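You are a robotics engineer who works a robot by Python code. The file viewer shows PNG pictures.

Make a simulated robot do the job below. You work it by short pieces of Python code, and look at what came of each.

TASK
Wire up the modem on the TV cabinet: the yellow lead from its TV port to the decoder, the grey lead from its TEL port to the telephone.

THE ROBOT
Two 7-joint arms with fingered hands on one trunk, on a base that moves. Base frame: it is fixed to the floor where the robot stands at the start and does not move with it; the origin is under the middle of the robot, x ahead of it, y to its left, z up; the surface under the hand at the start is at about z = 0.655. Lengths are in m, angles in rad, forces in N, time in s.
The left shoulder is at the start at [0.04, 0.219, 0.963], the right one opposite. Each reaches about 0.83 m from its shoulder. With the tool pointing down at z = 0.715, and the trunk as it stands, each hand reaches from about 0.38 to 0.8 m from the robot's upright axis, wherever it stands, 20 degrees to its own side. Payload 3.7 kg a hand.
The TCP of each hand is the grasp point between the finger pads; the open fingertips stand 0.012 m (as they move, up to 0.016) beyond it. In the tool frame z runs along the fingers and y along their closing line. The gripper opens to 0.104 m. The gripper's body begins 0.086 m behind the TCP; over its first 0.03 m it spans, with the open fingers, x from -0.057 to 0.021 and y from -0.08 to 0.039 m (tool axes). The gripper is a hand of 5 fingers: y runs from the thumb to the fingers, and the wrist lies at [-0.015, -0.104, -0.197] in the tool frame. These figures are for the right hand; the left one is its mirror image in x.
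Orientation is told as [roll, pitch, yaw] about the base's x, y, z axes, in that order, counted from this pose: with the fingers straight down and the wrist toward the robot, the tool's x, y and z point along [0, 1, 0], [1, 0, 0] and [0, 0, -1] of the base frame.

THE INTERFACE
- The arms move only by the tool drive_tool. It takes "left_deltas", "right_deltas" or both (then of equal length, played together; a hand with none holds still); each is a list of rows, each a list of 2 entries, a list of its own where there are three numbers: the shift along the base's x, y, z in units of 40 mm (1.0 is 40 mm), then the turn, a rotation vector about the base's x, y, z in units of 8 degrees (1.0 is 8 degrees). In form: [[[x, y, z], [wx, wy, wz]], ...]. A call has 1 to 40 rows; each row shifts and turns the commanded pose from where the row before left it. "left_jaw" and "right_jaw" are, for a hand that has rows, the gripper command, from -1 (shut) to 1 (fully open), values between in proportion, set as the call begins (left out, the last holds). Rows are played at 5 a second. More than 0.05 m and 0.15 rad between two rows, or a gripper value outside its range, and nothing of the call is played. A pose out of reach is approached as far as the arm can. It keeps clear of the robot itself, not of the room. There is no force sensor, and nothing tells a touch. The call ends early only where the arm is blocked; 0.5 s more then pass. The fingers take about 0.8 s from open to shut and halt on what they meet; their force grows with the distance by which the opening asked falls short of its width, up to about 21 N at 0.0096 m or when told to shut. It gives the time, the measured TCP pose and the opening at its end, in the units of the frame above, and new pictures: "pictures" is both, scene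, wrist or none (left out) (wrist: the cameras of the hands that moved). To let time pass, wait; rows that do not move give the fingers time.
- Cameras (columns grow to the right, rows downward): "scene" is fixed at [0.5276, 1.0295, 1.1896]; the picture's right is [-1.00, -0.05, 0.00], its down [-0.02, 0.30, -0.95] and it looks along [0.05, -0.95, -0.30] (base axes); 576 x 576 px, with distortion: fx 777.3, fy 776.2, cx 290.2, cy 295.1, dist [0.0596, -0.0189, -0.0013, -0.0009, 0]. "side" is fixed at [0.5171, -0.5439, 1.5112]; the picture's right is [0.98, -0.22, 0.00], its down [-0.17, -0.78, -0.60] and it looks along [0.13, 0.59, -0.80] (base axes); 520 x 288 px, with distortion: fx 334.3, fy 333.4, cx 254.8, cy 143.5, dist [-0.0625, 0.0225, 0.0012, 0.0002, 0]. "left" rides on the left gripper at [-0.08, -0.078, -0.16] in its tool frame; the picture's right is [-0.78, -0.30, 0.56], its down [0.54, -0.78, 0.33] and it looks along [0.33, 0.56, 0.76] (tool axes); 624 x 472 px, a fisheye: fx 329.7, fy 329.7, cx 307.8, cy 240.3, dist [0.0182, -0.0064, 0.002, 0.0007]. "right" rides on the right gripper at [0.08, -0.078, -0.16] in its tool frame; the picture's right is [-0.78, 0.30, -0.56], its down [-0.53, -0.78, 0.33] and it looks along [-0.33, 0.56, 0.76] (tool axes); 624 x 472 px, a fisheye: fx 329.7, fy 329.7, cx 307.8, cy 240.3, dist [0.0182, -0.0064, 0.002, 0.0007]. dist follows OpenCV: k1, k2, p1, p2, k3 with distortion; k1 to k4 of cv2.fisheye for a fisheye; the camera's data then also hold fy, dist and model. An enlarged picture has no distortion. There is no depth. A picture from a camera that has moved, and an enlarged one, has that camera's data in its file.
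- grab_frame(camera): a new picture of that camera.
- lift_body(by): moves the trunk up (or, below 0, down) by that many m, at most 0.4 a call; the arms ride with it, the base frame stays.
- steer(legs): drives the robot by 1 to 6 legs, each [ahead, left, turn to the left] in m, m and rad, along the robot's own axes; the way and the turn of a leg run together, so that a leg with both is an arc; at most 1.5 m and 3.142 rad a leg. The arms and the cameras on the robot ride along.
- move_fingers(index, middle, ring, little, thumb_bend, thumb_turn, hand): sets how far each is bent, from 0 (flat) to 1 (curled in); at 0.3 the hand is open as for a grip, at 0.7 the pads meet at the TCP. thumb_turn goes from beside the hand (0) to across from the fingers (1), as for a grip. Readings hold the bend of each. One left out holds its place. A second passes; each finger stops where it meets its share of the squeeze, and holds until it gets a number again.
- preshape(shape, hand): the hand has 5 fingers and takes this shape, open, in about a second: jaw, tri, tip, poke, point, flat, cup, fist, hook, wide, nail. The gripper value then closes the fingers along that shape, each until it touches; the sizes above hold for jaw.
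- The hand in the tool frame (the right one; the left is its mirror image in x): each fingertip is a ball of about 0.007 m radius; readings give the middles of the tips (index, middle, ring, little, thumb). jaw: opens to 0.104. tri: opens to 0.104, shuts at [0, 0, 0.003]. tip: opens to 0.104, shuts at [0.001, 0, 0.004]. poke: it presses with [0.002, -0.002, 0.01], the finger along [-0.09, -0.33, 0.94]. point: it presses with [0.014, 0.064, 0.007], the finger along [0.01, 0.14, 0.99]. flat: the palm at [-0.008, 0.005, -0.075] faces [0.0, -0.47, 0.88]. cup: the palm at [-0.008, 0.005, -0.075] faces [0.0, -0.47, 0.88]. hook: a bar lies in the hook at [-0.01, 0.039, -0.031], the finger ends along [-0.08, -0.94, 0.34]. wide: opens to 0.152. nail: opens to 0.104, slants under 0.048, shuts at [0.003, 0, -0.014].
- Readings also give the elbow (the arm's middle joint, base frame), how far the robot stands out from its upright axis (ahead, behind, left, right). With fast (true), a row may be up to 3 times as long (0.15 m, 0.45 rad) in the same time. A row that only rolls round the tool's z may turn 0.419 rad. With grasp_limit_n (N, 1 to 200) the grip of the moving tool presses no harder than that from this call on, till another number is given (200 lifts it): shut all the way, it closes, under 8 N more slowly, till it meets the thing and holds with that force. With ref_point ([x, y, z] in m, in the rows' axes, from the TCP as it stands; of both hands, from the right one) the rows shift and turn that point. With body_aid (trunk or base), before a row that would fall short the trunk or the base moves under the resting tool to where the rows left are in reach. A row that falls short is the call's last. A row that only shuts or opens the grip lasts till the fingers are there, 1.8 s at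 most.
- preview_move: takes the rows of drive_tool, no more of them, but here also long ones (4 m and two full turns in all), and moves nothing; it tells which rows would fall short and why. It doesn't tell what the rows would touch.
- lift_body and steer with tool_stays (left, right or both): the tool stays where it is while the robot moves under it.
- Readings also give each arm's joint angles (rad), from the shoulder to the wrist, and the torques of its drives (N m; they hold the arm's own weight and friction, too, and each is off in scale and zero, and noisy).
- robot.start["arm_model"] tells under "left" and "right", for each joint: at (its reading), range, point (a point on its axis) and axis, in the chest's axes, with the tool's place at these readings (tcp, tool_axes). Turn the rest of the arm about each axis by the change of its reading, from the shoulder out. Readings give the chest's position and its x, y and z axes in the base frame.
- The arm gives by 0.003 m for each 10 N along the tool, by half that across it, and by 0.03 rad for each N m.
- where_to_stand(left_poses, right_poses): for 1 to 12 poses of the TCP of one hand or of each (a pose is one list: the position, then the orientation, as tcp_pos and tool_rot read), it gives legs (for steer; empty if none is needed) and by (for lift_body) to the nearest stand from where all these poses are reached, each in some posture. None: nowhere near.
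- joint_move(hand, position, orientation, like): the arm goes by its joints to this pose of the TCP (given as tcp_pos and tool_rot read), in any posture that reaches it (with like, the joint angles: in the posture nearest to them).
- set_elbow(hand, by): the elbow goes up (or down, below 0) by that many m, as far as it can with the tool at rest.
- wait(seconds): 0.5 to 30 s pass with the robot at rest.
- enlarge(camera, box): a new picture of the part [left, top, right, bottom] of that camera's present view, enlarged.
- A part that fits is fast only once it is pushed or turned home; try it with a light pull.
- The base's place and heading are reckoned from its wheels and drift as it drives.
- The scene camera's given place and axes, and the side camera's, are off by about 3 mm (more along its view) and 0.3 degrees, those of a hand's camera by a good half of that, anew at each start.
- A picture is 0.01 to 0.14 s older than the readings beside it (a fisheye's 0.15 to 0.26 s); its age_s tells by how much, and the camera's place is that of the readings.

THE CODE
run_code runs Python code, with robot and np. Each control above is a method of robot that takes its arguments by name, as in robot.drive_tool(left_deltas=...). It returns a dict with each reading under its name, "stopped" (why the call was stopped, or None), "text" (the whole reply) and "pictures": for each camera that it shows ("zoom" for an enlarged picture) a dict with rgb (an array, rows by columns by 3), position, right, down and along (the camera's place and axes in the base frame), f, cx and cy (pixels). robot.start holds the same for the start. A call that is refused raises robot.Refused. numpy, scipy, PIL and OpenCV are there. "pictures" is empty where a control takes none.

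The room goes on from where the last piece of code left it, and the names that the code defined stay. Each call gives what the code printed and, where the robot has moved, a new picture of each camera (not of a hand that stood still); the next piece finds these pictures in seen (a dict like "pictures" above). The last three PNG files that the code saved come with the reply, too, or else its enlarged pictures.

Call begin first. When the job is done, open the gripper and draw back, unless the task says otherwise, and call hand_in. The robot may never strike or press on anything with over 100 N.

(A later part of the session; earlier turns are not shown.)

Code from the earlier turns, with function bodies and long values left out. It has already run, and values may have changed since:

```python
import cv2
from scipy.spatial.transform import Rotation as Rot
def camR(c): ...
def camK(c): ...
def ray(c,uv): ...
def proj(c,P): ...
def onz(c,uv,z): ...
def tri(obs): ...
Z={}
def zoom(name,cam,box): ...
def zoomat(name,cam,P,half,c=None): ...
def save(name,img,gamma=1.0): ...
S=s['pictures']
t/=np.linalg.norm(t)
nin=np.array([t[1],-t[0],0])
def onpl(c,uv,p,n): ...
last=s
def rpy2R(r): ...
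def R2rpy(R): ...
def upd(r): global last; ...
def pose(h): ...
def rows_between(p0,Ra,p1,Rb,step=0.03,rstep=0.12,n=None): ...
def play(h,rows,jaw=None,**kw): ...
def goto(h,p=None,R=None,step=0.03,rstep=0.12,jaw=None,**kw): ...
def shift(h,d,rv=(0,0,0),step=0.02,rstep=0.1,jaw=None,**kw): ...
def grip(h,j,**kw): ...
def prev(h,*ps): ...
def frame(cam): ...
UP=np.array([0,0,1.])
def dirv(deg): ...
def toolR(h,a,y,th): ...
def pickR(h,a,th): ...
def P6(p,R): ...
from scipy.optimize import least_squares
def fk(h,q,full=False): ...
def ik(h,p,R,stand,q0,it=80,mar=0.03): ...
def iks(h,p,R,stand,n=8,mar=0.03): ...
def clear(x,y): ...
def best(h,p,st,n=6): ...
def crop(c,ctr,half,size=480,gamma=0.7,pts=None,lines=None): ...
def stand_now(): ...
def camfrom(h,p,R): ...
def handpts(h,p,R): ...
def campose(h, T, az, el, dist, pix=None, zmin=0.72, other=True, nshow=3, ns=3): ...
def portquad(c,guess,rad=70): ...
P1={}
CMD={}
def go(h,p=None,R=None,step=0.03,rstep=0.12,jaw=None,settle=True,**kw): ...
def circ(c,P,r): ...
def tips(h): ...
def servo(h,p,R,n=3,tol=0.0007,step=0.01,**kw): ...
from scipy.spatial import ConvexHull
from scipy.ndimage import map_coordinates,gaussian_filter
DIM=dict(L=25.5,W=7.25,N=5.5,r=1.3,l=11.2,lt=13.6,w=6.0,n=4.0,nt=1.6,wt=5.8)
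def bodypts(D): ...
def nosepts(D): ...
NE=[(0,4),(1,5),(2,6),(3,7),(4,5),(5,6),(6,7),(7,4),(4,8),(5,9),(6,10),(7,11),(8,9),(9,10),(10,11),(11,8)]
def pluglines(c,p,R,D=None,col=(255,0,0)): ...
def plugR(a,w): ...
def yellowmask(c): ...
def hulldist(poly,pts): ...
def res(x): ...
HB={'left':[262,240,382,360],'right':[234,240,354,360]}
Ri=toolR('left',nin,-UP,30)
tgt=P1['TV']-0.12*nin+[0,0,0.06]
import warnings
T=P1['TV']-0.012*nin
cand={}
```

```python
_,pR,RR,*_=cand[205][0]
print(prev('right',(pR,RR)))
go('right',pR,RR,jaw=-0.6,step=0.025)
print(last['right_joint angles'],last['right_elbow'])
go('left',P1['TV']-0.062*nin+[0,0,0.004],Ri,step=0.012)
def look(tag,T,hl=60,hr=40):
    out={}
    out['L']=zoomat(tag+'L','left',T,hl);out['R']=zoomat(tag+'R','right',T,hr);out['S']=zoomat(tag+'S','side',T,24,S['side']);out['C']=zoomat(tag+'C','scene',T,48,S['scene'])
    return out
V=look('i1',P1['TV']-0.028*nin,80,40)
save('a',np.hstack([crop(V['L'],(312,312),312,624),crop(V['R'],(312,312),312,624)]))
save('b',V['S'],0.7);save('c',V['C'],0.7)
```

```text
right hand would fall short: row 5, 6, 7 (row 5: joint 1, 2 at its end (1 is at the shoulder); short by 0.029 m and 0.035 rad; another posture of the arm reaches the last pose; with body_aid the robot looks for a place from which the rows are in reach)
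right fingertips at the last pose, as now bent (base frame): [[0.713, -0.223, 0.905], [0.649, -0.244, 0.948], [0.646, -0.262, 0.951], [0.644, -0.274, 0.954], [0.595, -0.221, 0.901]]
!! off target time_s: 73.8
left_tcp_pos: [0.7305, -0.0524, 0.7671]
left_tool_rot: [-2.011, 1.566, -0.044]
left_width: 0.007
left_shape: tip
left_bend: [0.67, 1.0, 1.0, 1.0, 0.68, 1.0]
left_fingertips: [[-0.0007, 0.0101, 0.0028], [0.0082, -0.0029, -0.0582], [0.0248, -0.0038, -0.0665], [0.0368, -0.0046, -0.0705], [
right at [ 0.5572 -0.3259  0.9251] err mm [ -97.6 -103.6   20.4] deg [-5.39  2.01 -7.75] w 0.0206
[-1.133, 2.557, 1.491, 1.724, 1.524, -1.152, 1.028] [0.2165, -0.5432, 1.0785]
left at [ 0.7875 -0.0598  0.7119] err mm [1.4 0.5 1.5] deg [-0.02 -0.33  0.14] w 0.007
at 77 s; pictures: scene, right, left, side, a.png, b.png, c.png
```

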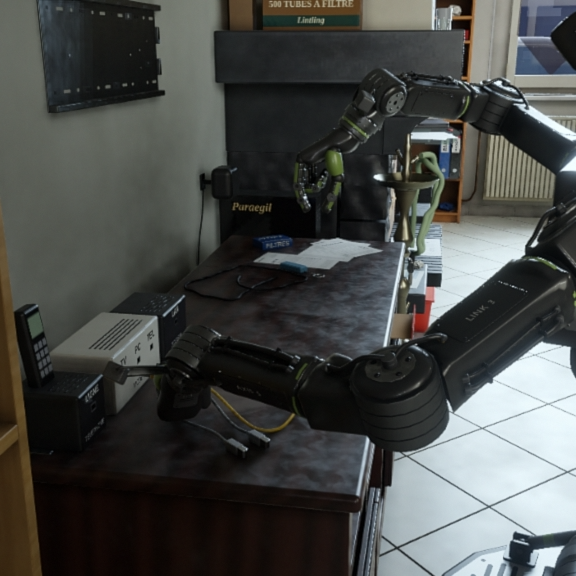

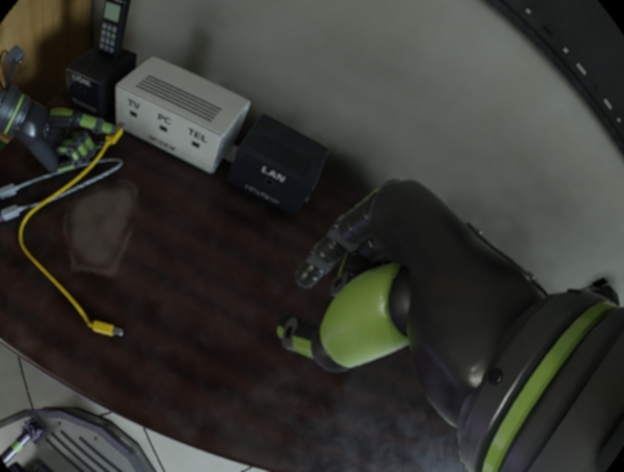

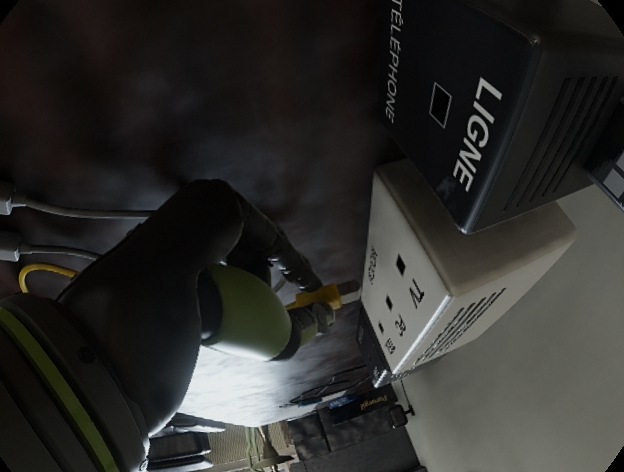

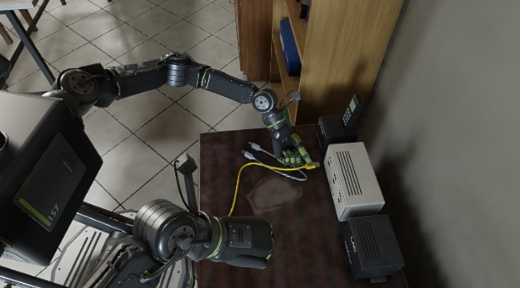

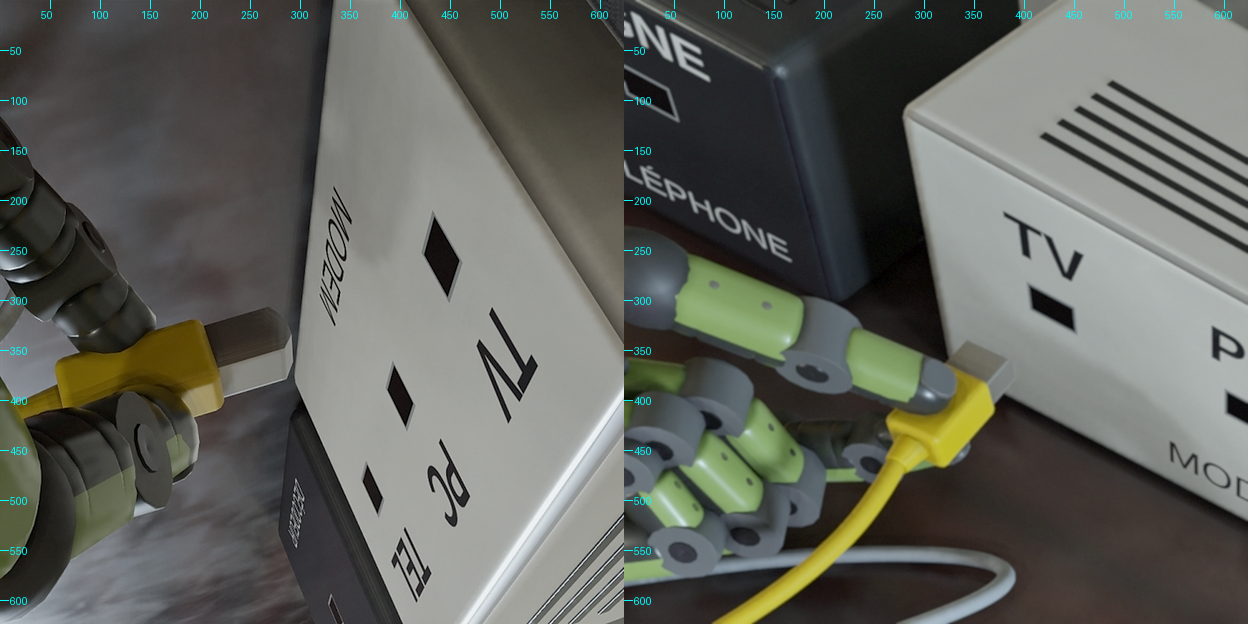

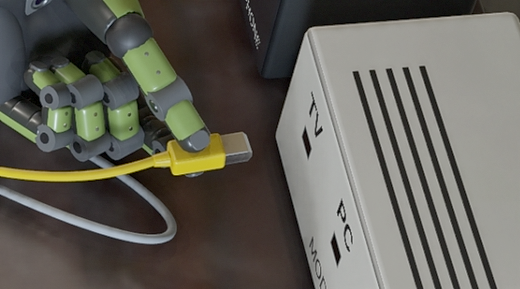

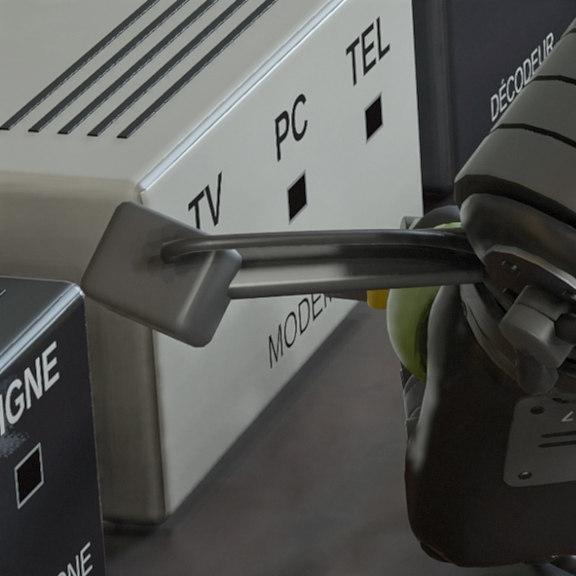

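```python
upd(robot.set_elbow(hand='right',by=-0.15));CMD['right']=pose('right');print(last['right_joint angles'],last['right_elbow'])
tx=prev('right',(pR,RR));print(tx[:300])
if tx.startswith('every'): go('right',pR,RR,step=0.02)
print(last['right_joint angles'],last['right_elbow'])
V=look('i1',P1['TV']-0.028*nin,80,40)
th=np.radians(30);aT=np.array([-np.cos(th),0,np.sin(th)]);HT={'left':(np.array([-0.001,0.0005,0.0035])+0.0125*aT,plugR(aT,np.cross([0,1,0],aT)))}
def plugW(h):
    p,R=pose(h);return p+R@HT[h][0],R@HT[h][1]
pp_,RR_=plugW('left')
def panel(V,p,R,keys='LRS',size=520,mm=26,extra=None,ctr=None,gamma=0.7):
    out=[]
    for k in keys:
        c=V[k];X=p-0.004*R[:,0] if ctr is None else ctr;u=proj(c,X);hf=int(mm/1000*c['f']/((X-c['position'])@c['along'])*1.0)
        out.append(crop(c,u,hf,size,gamma,lines=pluglines(c,p,R)+(extra(c) if extra else [])))
    return np.hstack(out)
save('a',panel(V,pp_,RR_))
```

```text
[-1.133, 2.557, 1.491, 1.724, 1.524, -1.152, 1.028] [0.2165, -0.5432, 1.0785]
right hand would fall short: row 1, 2, 3 (row 1: joint 1, 2 at its end (1 is at the shoulder); short by 0.046 m and 0.052 rad; another posture of the arm reaches the last pose; with body_aid the robot looks for a place from which the rows are in reach)
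right fingertips at the last pose, as now bent 
[-1.133, 2.557, 1.491, 1.724, 1.524, -1.152, 1.028] [0.2165, -0.5432, 1.0785]
at 77 s; pictures: scene, side, a.png
```

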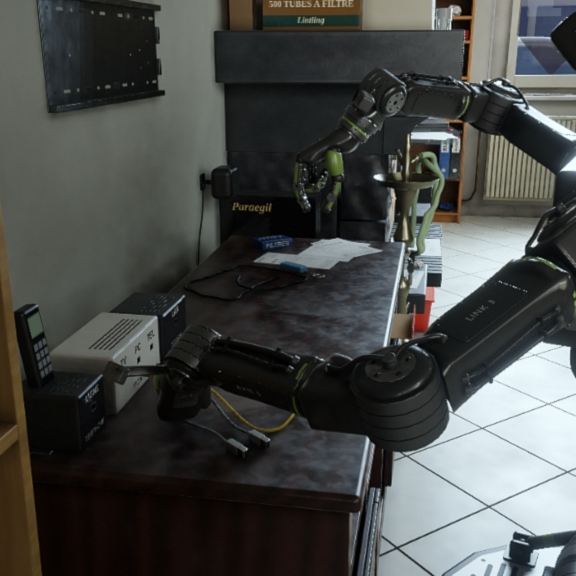

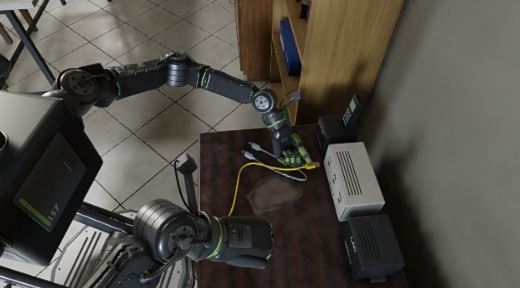

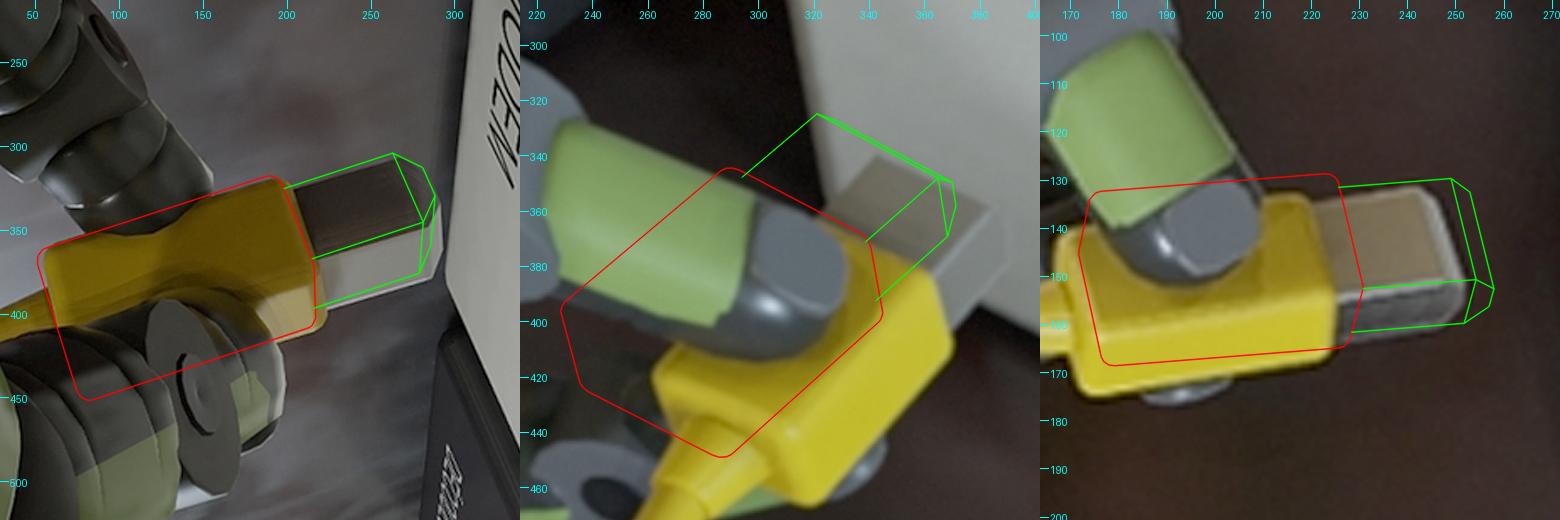

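```python
PW,PH=0.0064,0.0044
def portcorners(P): return np.array([P+i*PW*t+j*PH*UP for i,j in [(1,1),(-1,1),(-1,-1),(1,-1),(1,1)]])
def shifted(c,X,u):
    o,d=ray(c,u);v=X-o;return {**c,'position':o+(v-d*(v@d))}
def findport(c,P,rad_mm=9):
    g=cv2.GaussianBlur(cv2.cvtColor(c['rgb'],cv2.COLOR_RGB2GRAY).astype(np.float32),(0,0),0.7)
    q=proj(c,portcorners(P)[:4]);u0=proj(c,P);k=c['f']/((P-c['position'])@c['along'])/1000
    qo=proj(c,[P+i*(PW+0.0009)*t+j*(PH+0.0009)*UP for i,j in [(1,1),(-1,1),(-1,-1),(1,-1)]])
    hs=int(np.abs(qo-u0).max())+3
    def poly(q):
        m=np.zeros(((2*hs+1)*4,)*2,np.uint8);cv2.fillConvexPoly(m,np.round(((q-u0+hs)*4+1.5)*16).astype(np.int32),255,cv2.LINE_8,4);return cv2.resize(m,(2*hs+1,)*2,interpolation=cv2.INTER_AREA)/255.
    mi,mo=poly(q),poly(qo);ring=mo-mi;Tm=(ring/ring.sum()-mi/mi.sum()).astype(np.float32)
    sc=cv2.filter2D(np.sqrt(g),-1,Tm);yy,xx=np.mgrid[:g.shape[0],:g.shape[1]]
    sc2=np.where(np.hypot(xx-u0[0],yy-u0[1])<rad_mm*k,sc,-1e9);y,x=np.unravel_index(sc2.argmax(),sc.shape)
    dx=(sc[y,x-1]-sc[y,x+1])/(2*(sc[y,x-1]+sc[y,x+1]-2*sc[y,x]));dy=(sc[y-1,x]-sc[y+1,x])/(2*(sc[y-1,x]+sc[y+1,x]-2*sc[y,x]))
    return np.array([x+dx,y+dy]),sc[y,x]
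def anchor(V,P,keys='LRS'):
    out={}
    for k in keys:
        u,sc=findport(V[k],P,14);out[k]=shifted(V[k],P,u);print(k,'port px',u.round(1),'score',round(float(sc),1),'cam shift mm',((out[k]['position']-V[k]['position'])*1000).round(1))
    return out
def edgesamples(c,p,R,front=-0.026):
    # model-frame points on visible edges, with tangents
    out=[];B=bodypts(DIM);b=proj(c,p+B@R.T);h=ConvexHull(b).vertices;N=nosepts(DIM);X=p+N@R.T;n=proj(c,X)
    for i,j in zip(h,np.roll(h,-1)):
        L=np.linalg.norm(B[i]-B[j])
        if L>0.004:
            for f_ in np.linspace(0.08,0.92,int(L/0.0008)):
                m=B[i]*(1-f_)+B[j]*f_
                if m[0]>front: out.append((m,(B[j]-B[i])/L,0))
    H=ConvexHull(X);vis=[set(sx) for sx,eq in zip(H.simplices,H.equations) if eq[:3]@c['position']+eq[3]>0]
    for i,j in NE:
        if (i,j) in [(4,5),(6,7)] or not any(i in v and j in v for v in vis): continue
        L=np.linalg.norm(N[i]-N[j])
        for f_ in np.linspace(0.12,0.88,max(2,int(L/0.0006))):
            m=N[i]*(1-f_)+N[j]*f_
            if R[:,0]@(c['position']-p)<0 and hulldist(b,proj(c,p+R@m)[None])[0]<1.5: continue
            out.append((m,(N[j]-N[i])/L,1))
    return out
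def fitplug(V,p,R,keys='LRS',rads=(2.0,1.2,0.8,0.5),rotw=0.02,front=-0.026,wts=None,verbose=True,maxa=None,fixrot=False):
    p0,Rr=p.copy(),R.copy();ims={k:cv2.GaussianBlur(np.sqrt(V[k]['rgb'].astype(np.float32)),(0,0),0.9) for k in keys}
    for rad in rads:
        ms=[]
        for k in keys:
            c=V[k];E=edgesamples(c,p,R,front)
            if maxa is not None: E=[e for e in E if e[0][0]<maxa]
            M=np.array([e[0] for e in E]);Tg=np.array([e[1] for e in E])
            u=proj(c,p+M@R.T);tg=proj(c,p+(M+1e-4*Tg)@R.T)-u;ln=np.linalg.norm(tg,axis=1);tg/=ln[:,None];nr=np.c_[-tg[:,1],tg[:,0]]
            sc=c['f']/((p-c['position'])@c['along'])/1000;ss=np.arange(-rad*sc-1,rad*sc+1.01,0.25)
            pr=0
            for o in(-1,0,1):
                XY=u[:,None]+ss[None,:,None]*nr[:,None]+o*tg[:,None]
                pr=pr+np.stack([map_coordinates(ims[k][...,ch],[XY[...,1],XY[...,0]],order=1,mode='nearest') for ch in range(3)],-1)/3
            g=np.linalg.norm(np.gradient(pr,0.25,axis=1),axis=2)*np.exp(-0.5*(ss/(rad*sc))**2)
            j=g.argmax(1);gm=g.max(1);ok=(gm>0.12)&(j>1)&(j<len(ss)-2)
            ms.append((c,M[ok],(u+ss[j][:,None]*nr)[ok],nr[ok],sc,(wts or {}).get(k,1)))
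        def rs(x):
            Rn=R if fixrot else Rot.from_rotvec(np.radians(x[3:])).as_matrix()@R;pn=p+x[:3]/1000
            r=[w*((proj(c,pn+M@Rn.T)-U)*nr).sum(1)/sc for c,M,U,nr,sc,w in ms]
            return np.r_[np.concatenate(r),rotw*np.degrees(Rot.from_matrix(Rn@Rr.T).as_rotvec()),0.02*(pn-p0)*1000,1e-4*x[3:]]
        f=least_squares(rs,np.zeros(6),loss='cauchy',f_scale=max(0.12,rad/5),diff_step=None)
        if not fixrot: R=Rot.from_rotvec(np.radians(f.x[3:])).as_matrix()@R
        p=p+f.x[:3]/1000
    if verbose: print('fit n',[len(m[1]) for m in ms],'med res mm',np.median(np.abs(f.fun)).round(3))
    return p,R
PF=np.array([nin,t,UP]).T
def report(p,R,P):
    tip=p+DIM['lt']/1000*R[:,0];Rq=R@np.diag([1,np.sign(R[:,1]@t),np.sign(R[:,1]@t)])
    rv=np.degrees(PF.T@Rot.from_matrix(Rq@PF.T).as_rotvec())
    print('tip [in,left,up] mm',(PF.T@(tip-P)*1000).round(2),' roll,pitch(down+),yaw(left+) deg',rv.round(1));return PF.T@(tip-P),rv
A=anchor(V,P1['TV'])
pf,Rf=fitplug(A,pp_,RR_,rads=(3,2,1.2,0.8,0.5));report(pf,Rf,P1['TV']);report(pp_,RR_,P1['TV'])
save('a',panel(A,pf,Rf))
save('b',np.hstack([crop(A[k],proj(A[k],P1['TV']),hf,400,lines=[(proj(A[k],portcorners(P1['TV'])),(255,0,0))]) for k,hf in zip('LRS',(60,45,25))]))
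```

```text
L port px [440.7 256.8] score 6.2 cam shift mm [ 1.3  0.7 -1. ]
R port px [427.9 308.2] score 6.8 cam shift mm [0.9 3.8 2.7]
S port px [306.2 142.1] score 4.9 cam shift mm [ 4.9 -1.8  0.9]
fit n [200, 192, 219] med res mm 0.105
tip [in,left,up] mm [-29.39  -2.09   4.32]  roll,pitch(down+),yaw(left+) deg [-1.5 -1.8  3.5]
tip [in,left,up] mm [-31.87  -1.73   5.16]  roll,pitch(down+),yaw(left+) deg [ 0.  -0.4  0. ]
at 77 s; pictures: a.png, b.png
```

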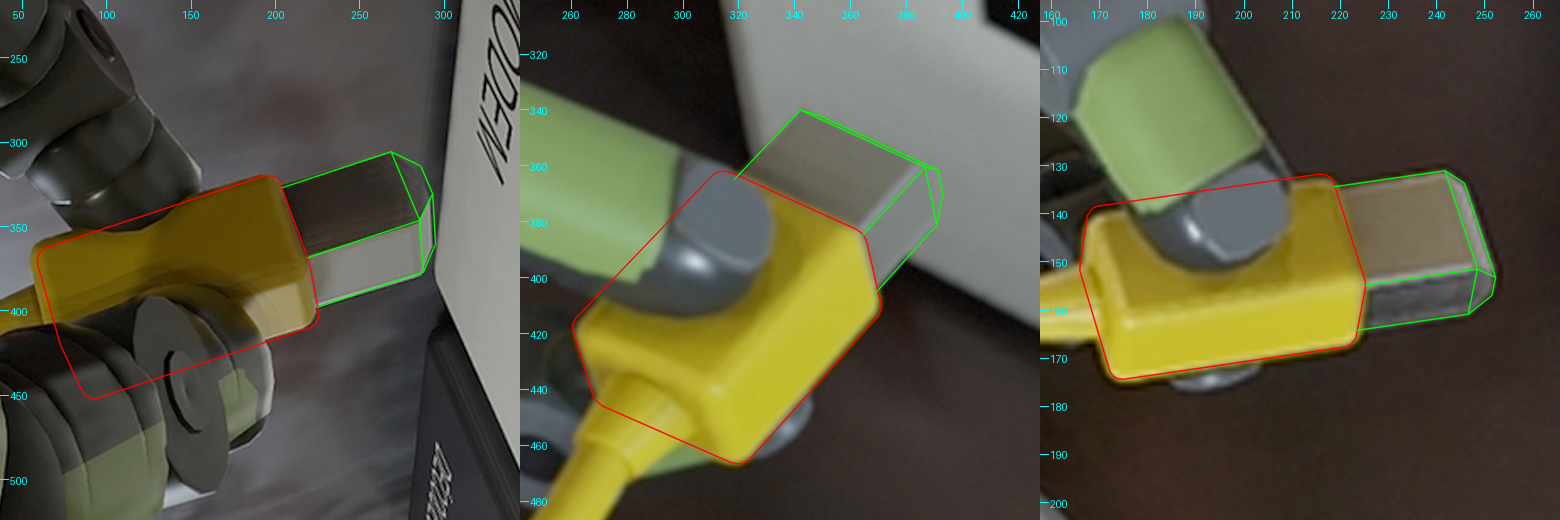

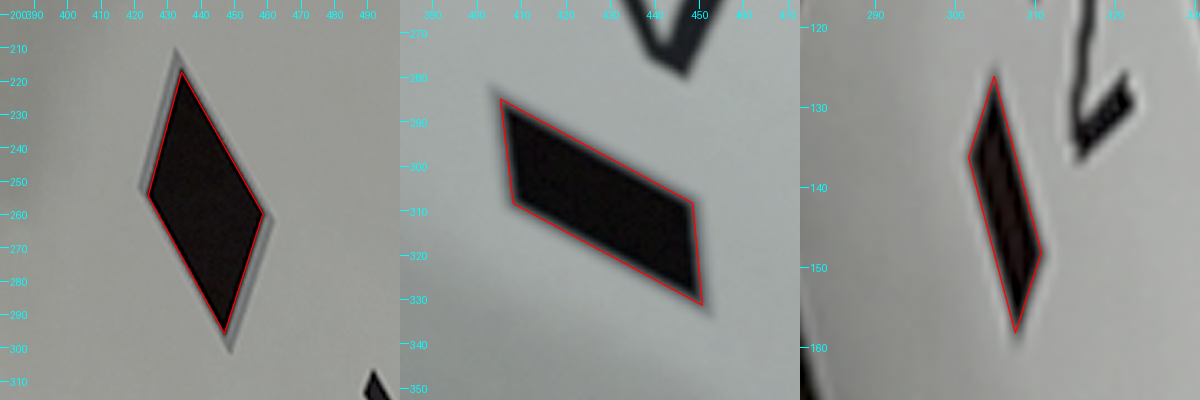

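```python
def settle_hand(h,pf,Rf):
    p,R=pose(h);HT[h]=(R.T@(pf-p),R.T@Rf)
def correct(h,pf,Rf,P,goal,rot=True,step=0.006,dang=(0,0,0)):
    tip=pf+DIM['lt']/1000*Rf[:,0];sg=np.sign(Rf[:,1]@t);Rq=Rf@np.diag([1,sg,sg])
    Rg_=PF@Rot.from_rotvec(np.radians(dang)).as_matrix()
    dR=Rot.from_matrix(Rg_@Rq.T) if rot else Rot.identity()
    p,R=pose(h);tg=P+PF@np.array(goal)/1000
    d=tg+dR.apply(p-tip)-p
    r=shift(h,d,dR.as_rotvec(),step=step,rstep=0.04);upd(robot.wait(seconds=0.7));CMD[h]=pose(h);print('moved',(PF.T@d*1000).round(2),'read',(PF.T@(pose(h)[0]-p)*1000).round(2))
def measure(h,P,keys='LRS',tag='m',back=0.014,rads=(2,1.2,0.8,0.5),show=True,hl=60,**kw):
    global V,A,pf,Rf
    V={}
    for k in keys:
        cam={'L':'left','R':'right','S':'side','C':'scene'}[k]
        V[k]=zoomat(tag+k,cam,P-back*nin,{'S':24,'C':48}.get(k,hl if cam==h else 40),S[cam] if k in 'SC' else None)
    A=anchor(V,P,keys);p,R=plugW(h)
    pf,Rf=fitplug(A,p,R,keys,rads=rads,**kw);o=report(pf,Rf,P)
    if show: save('a',panel(A,pf,Rf,keys,size=480,extra=lambda c:[(proj(c,portcorners(P)),(0,128,255))],ctr=pf+0.002*Rf[:,0]))
    return o
settle_hand('left',pf,Rf)
correct('left',pf,Rf,P1['TV'],(-6,0,0))
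measure('left',P1['TV'],back=0.02);
```

```text
moved [23.68  3.94 -3.23] read [25.16  5.   -5.4 ]
L port px [435.2 254.7] score 4.8 cam shift mm [ 2.7  0.2 -0.1]
R port px [410.6 324.3] score 6.2 cam shift mm [0.9 3.8 2.7]
S port px [288.1 142.4] score 4.3 cam shift mm [ 5.  -1.8  1. ]
fit n [193, 198, 219] med res mm 0.095
tip [in,left,up] mm [-6.07  0.32 -0.93]  roll,pitch(down+),yaw(left+) deg [ 0.7 -0.7  0.2]
at 79 s; pictures: scene, left, side, a.png
```

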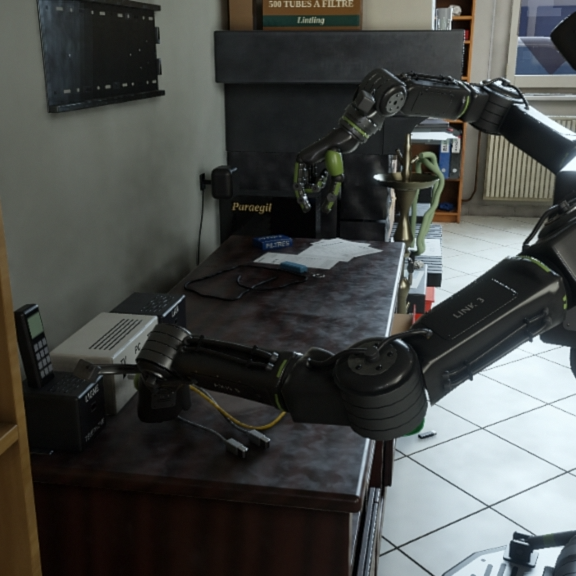

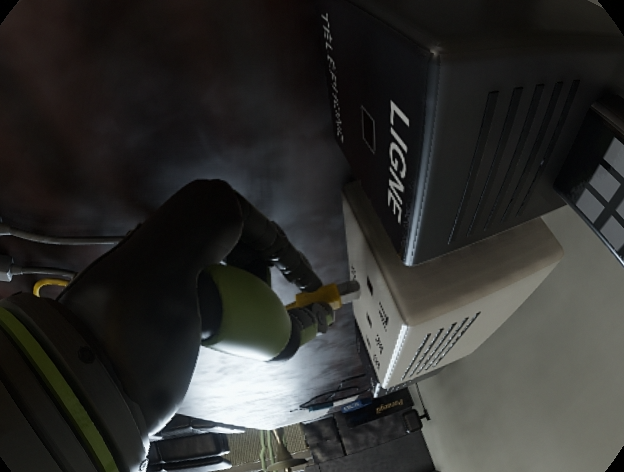

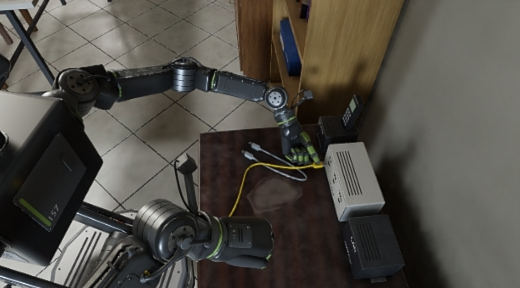

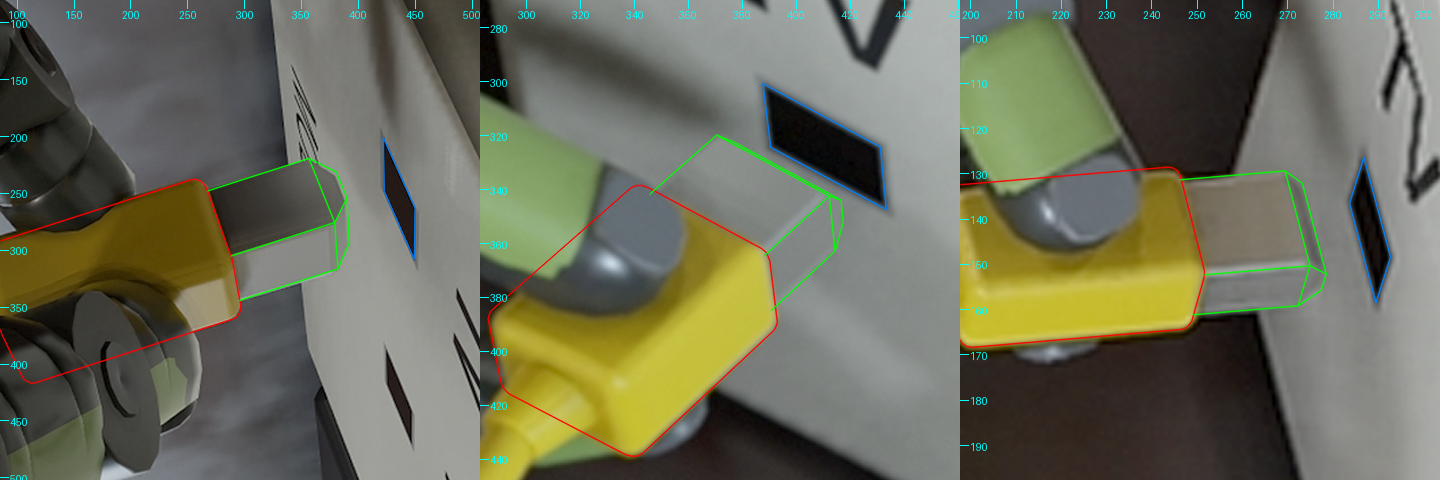

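```python
ANC={k:A[k]['position'].copy() for k in 'RS'}
def measure2(h,P,keys='RS',tag='m',back=0.012,rads=(2,1.2,0.8,0.5),show=True,**kw):
    # static cameras only, with stored anchors; the holding hand's picture is shown raw
    global V,A,pf,Rf
    A={}
    for k in keys:
        cam={'L':'left','R':'right','S':'side','C':'scene'}[k]
        A[k]={**zoomat(tag+k,cam,P-back*nin,{'S':24,'C':48}.get(k,40),S[cam] if k in 'SC' else None),'position':ANC[k]}
    p,R=kw.pop('init',None) or (pf,Rf)
    pf,Rf=fitplug(A,p,R,keys,rads=rads,**kw);o=report(pf,Rf,P)
    if show:
        own=zoom('own',h,HB[h])
        save('a',np.hstack([crop(own,(312,312),240,480),panel(A,pf,Rf,keys,size=480,extra=lambda c:[(proj(c,portcorners(P)),(0,128,255))],ctr=pf-0.002*Rf[:,0])]))
    return o
settle_hand('left',pf,Rf)
correct('left',pf,Rf,P1['TV'],(-2,0,0),rot=False)
measure('left',P1['TV'],back=0.016);
print(last['left_joint torques'])
```

```text
moved [ 4.07 -0.32  0.93] read [ 3.85 -0.91  1.  ]
L port px [405.9 262.5] score 4.0 cam shift mm [ 2.6  0.1 -0.1]
R port px [399.2 324.7] score 3.5 cam shift mm [0.1 3.7 2. ]
S port px [282.1 142.3] score 3.8 cam shift mm [ 4.9 -1.8  0.9]
fit n [201, 208, 216] med res mm 0.112
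tip [in,left,up] mm [-1.8  -0.97 -0.14]  roll,pitch(down+),yaw(left+) deg [ 0.8 -0.6 -0.7]
[13.47, 5.95, 5.48, 1.45, 0.65, 0.44, 0.1]
at 81 s; pictures: scene, left, side, a.png
```

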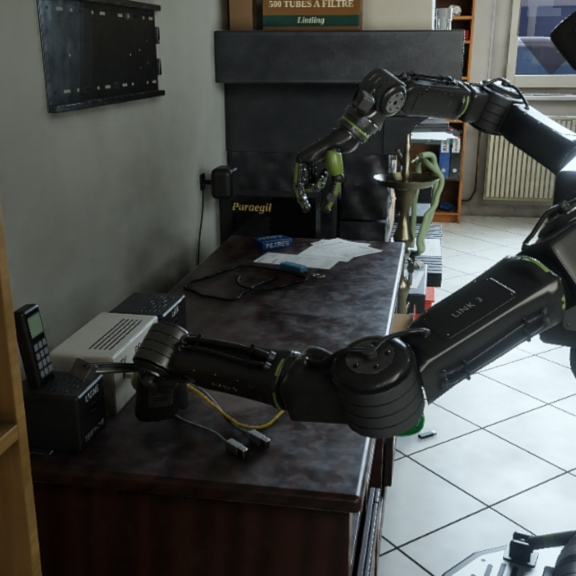

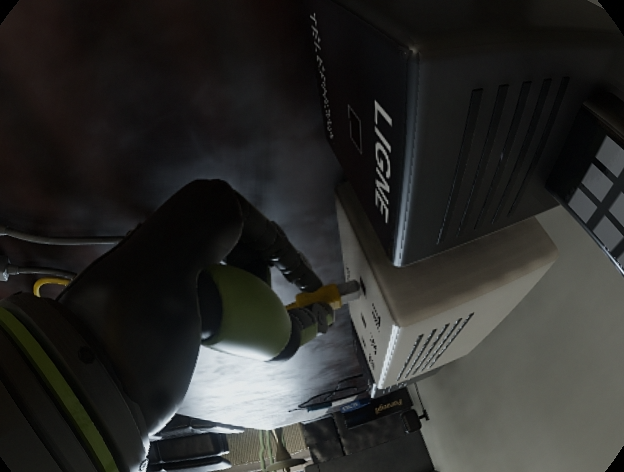

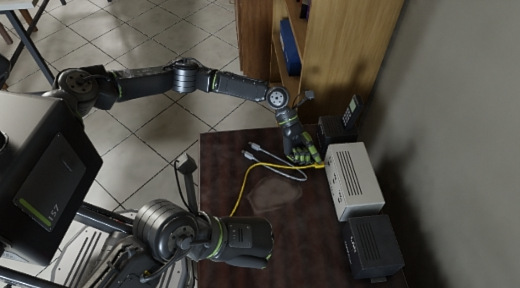

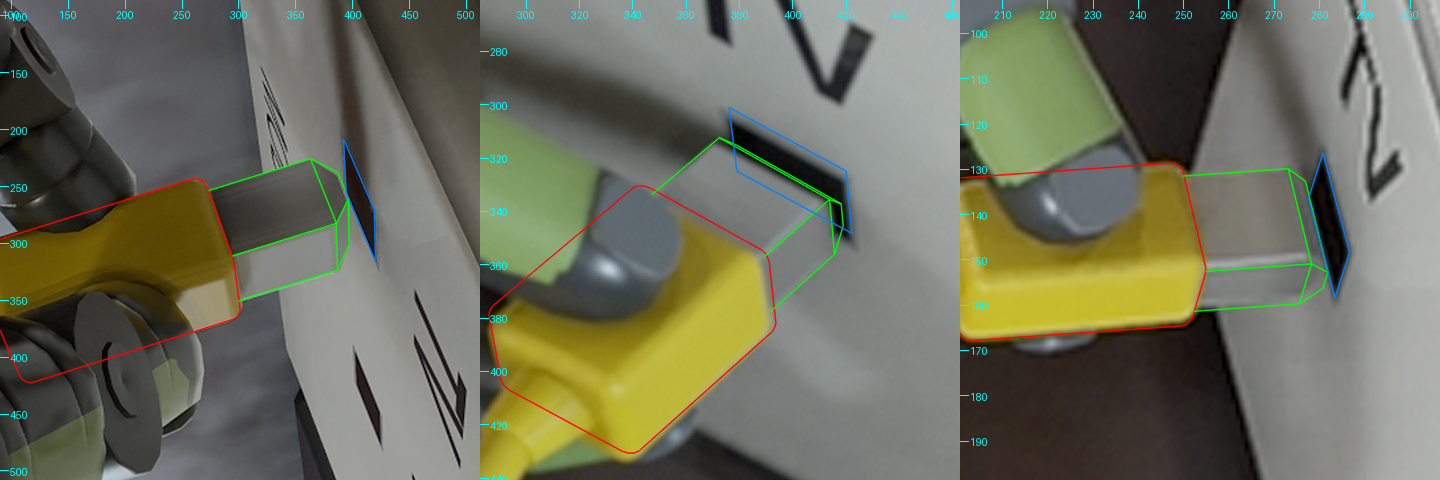

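```python
A2={'L':A['L'],'R':{**A['R'],'position':ANC['R']},'S':{**A['S'],'position':ANC['S']}}
pf,Rf=fitplug(A2,pf,Rf,'LRS',rads=(1.2,0.8,0.5));e,_=report(pf,Rf,P1['TV'])
p_,R_=fitplug(A2,pf,Rf,'RS',rads=(0.8,0.5));report(p_,R_,P1['TV'])
p_,R_=fitplug(A2,pf,Rf,'LS',rads=(0.8,0.5));report(p_,R_,P1['TV'])
p_,R_=fitplug(A2,pf,Rf,'LR',rads=(0.8,0.5));report(p_,R_,P1['TV'])
def push(h,d,step=0.0015,w=0.6,rv=(0,0,0)):
    p=pose(h)[0];r=shift(h,PF@np.array(d)/1000,PF@np.radians(rv),step=step,rstep=0.02);upd(robot.wait(seconds=w));CMD[h]=pose(h)
    print('push',d,'read',(PF.T@(pose(h)[0]-p)*1000).round(2),'tq',last[h+'_joint torques'],'tips',np.array(last[h+'_fingertips'])[[0,4]].tolist())
push('left',[0,-e[1]*1000,0])
push('left',[5,0,0])
measure2('left',P1['TV'],init=(pf+0.005*nin,Rf),maxa=0.007);
```

```text
fit n [199, 205, 217] med res mm 0.093
tip [in,left,up] mm [-1.69 -0.42  0.1 ]  roll,pitch(down+),yaw(left+) deg [ 1.2 -0.9  0. ]
fit n [205, 218] med res mm 0.088
tip [in,left,up] mm [-1.83 -0.74  0.64]  roll,pitch(down+),yaw(left+) deg [ 1.5 -1.4 -0.3]
fit n [196, 218] med res mm 0.076
tip [in,left,up] mm [-1.73 -0.5   0.03]  roll,pitch(down+),yaw(left+) deg [ 1.1 -0.6 -0.1]
fit n [204, 207] med res mm 0.086
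tip [in,left,up] mm [-1.67 -0.4   0.12]  roll,pitch(down+),yaw(left+) deg [ 1.1 -0.8  0. ]
push [0, np.float64(0.4240031586745875), 0] read [-0.04  0.3   0.5 ] tq [14.3, 5.95, 5.3, 2.23, 0.58, 0.47, 0.06] tips [[-0.0007, 0.0101, 0.0028], [-0.0007, -0.0094, 0.0029]]
push [5, 0, 0] read [ 2.86 -1.84  0.6 ] tq [14.72, 5.8, 5.71, 2.25, 0.66, 0.78, 0.05] tips [[-0.0007, 0.0101, 0.0028], [-0.0007, -0.0094, 0.0029]]
fit n [129, 139] med res mm 0.073
tip [in,left,up] mm [ 2.17 -0.17  0.8 ]  roll,pitch(down+),yaw(left+) deg [1.7 1.4 0.8]
at 84 s; pictures: scene, left, side, a.png
```

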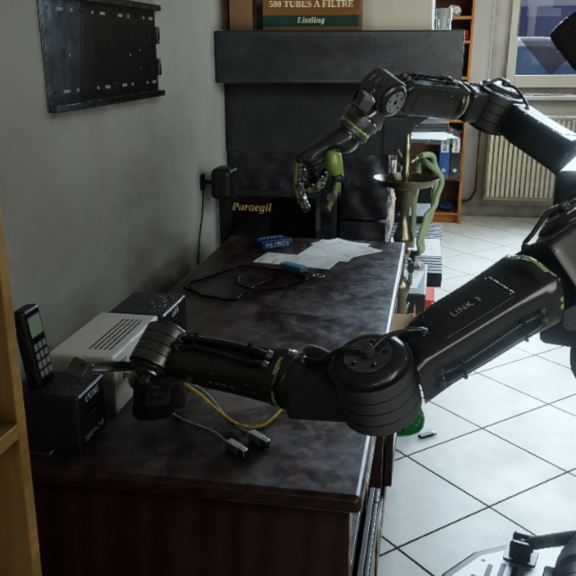

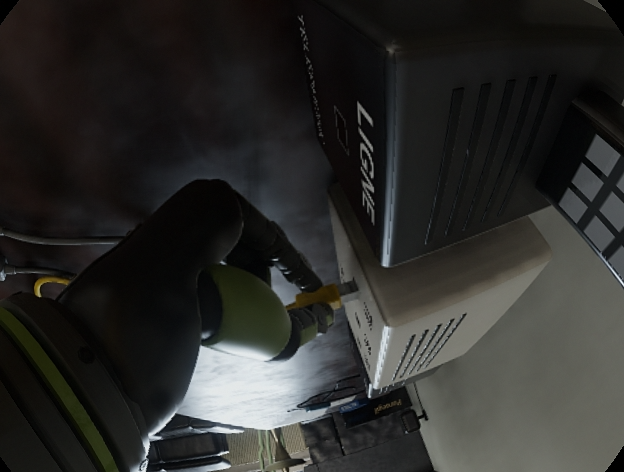

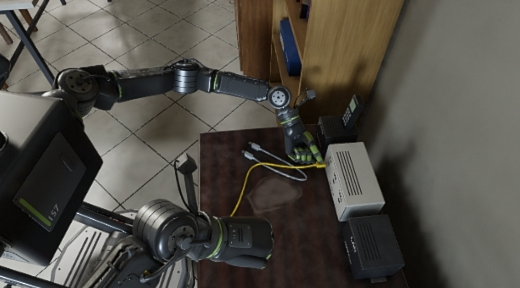

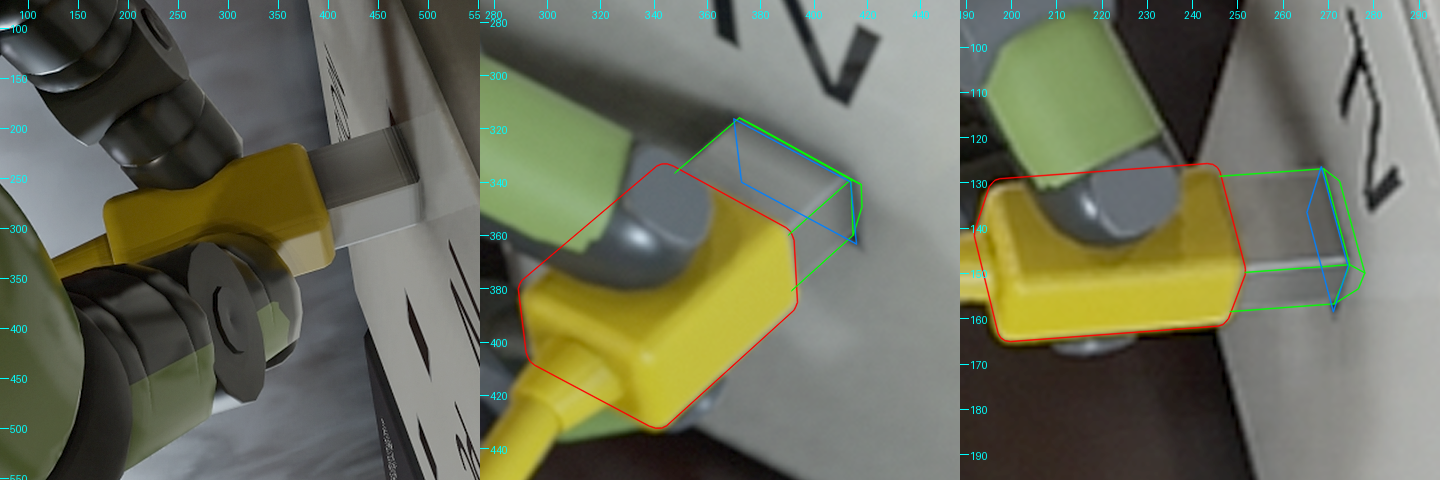

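```python
push('left',[0,0,-0.7])
push('left',[4,0,0])
measure2('left',P1['TV'],init=(pf+0.003*nin,Rf),maxa=0.004,rads=(2.5,1.5,0.8,0.5));
```

```text
push [0, 0, -0.7] read [2.04 0.57 0.  ] tq [14.83, 5.77, 6.14, 2.29, 0.77, 0.82, 0.1] tips [[-0.0007, 0.0101, 0.0028], [-0.0005, -0.0091, 0.0027]]
push [4, 0, 0] read [ 2.52  0.03 -1.4 ] tq [14.72, 5.76, 5.89, 1.8, 0.72, 0.95, 0.11] tips [[-0.0007, 0.0101, 0.0028], [-0.0002, -0.0093, 0.0031]]
fit n [109, 121] med res mm 0.063
tip [in,left,up] mm [6.42 0.04 0.19]  roll,pitch(down+),yaw(left+) deg [ 3.5 -0.2  0.4]
at 86 s; pictures: scene, left, side, a.png
```

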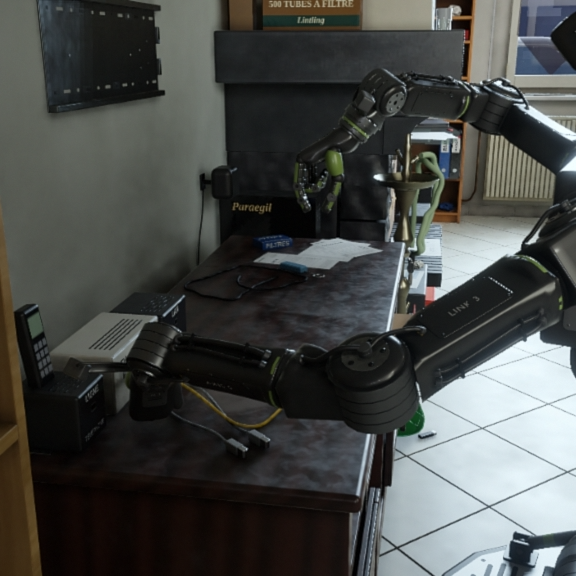

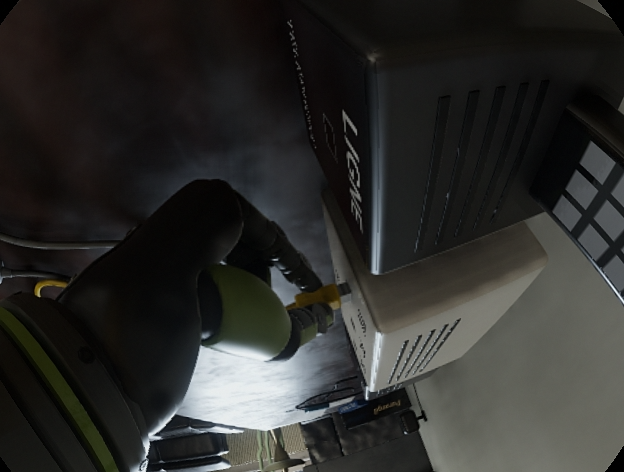

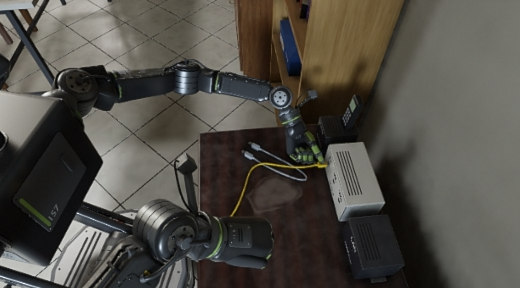

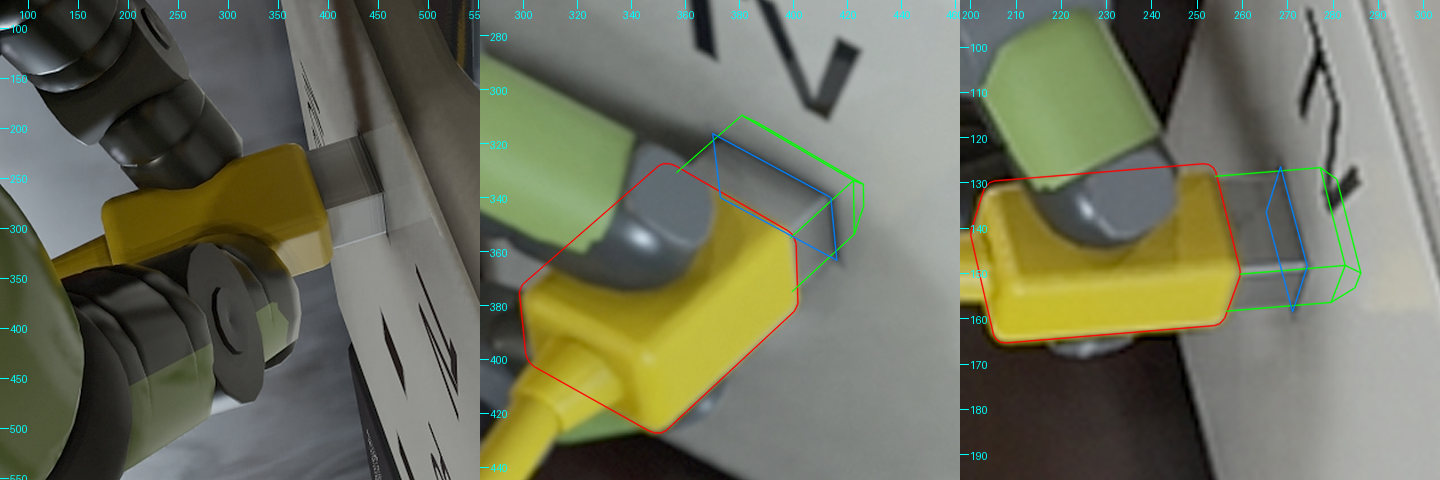

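```python
push('left',[4,0,0])
measure2('left',P1['TV'],init=(pf+0.0035*nin,Rf),maxa=0.001,rads=(2.5,1.5,0.8,0.5),show=False)
push('left',[4,0,0])
measure2('left',P1['TV'],init=(pf+0.002*nin,Rf),maxa=0.0,rads=(2.5,1.5,0.8,0.5));
```

```text
push [4, 0, 0] read [ 1.43 -0.12 -0.7 ] tq [16.28, 5.57, 6.2, 1.73, 0.69, 1.55, 0.13] tips [[-0.0007, 0.0101, 0.0028], [-0.0002, -0.0093, 0.0031]]
fit n [94, 106] med res mm 0.072
tip [in,left,up] mm [ 7.42 -0.39  1.06]  roll,pitch(down+),yaw(left+) deg [ 4.9 -1.9  1.9]
push [4, 0, 0] read [ 2.72 -0.75  1.  ] tq [17.33, 5.09, 6.99, 1.51, 0.6, 2.45, 0.31] tips [[-0.0007, 0.0101, 0.0028], [0.0001, -0.0088, 0.0015]]
fit n [91, 91] med res mm 0.095
tip [in,left,up] mm [ 8.45 -1.31  3.01]  roll,pitch(down+),yaw(left+) deg [11.2 -7.1 -0.8]
at 89 s; pictures: scene, left, side, a.png
```

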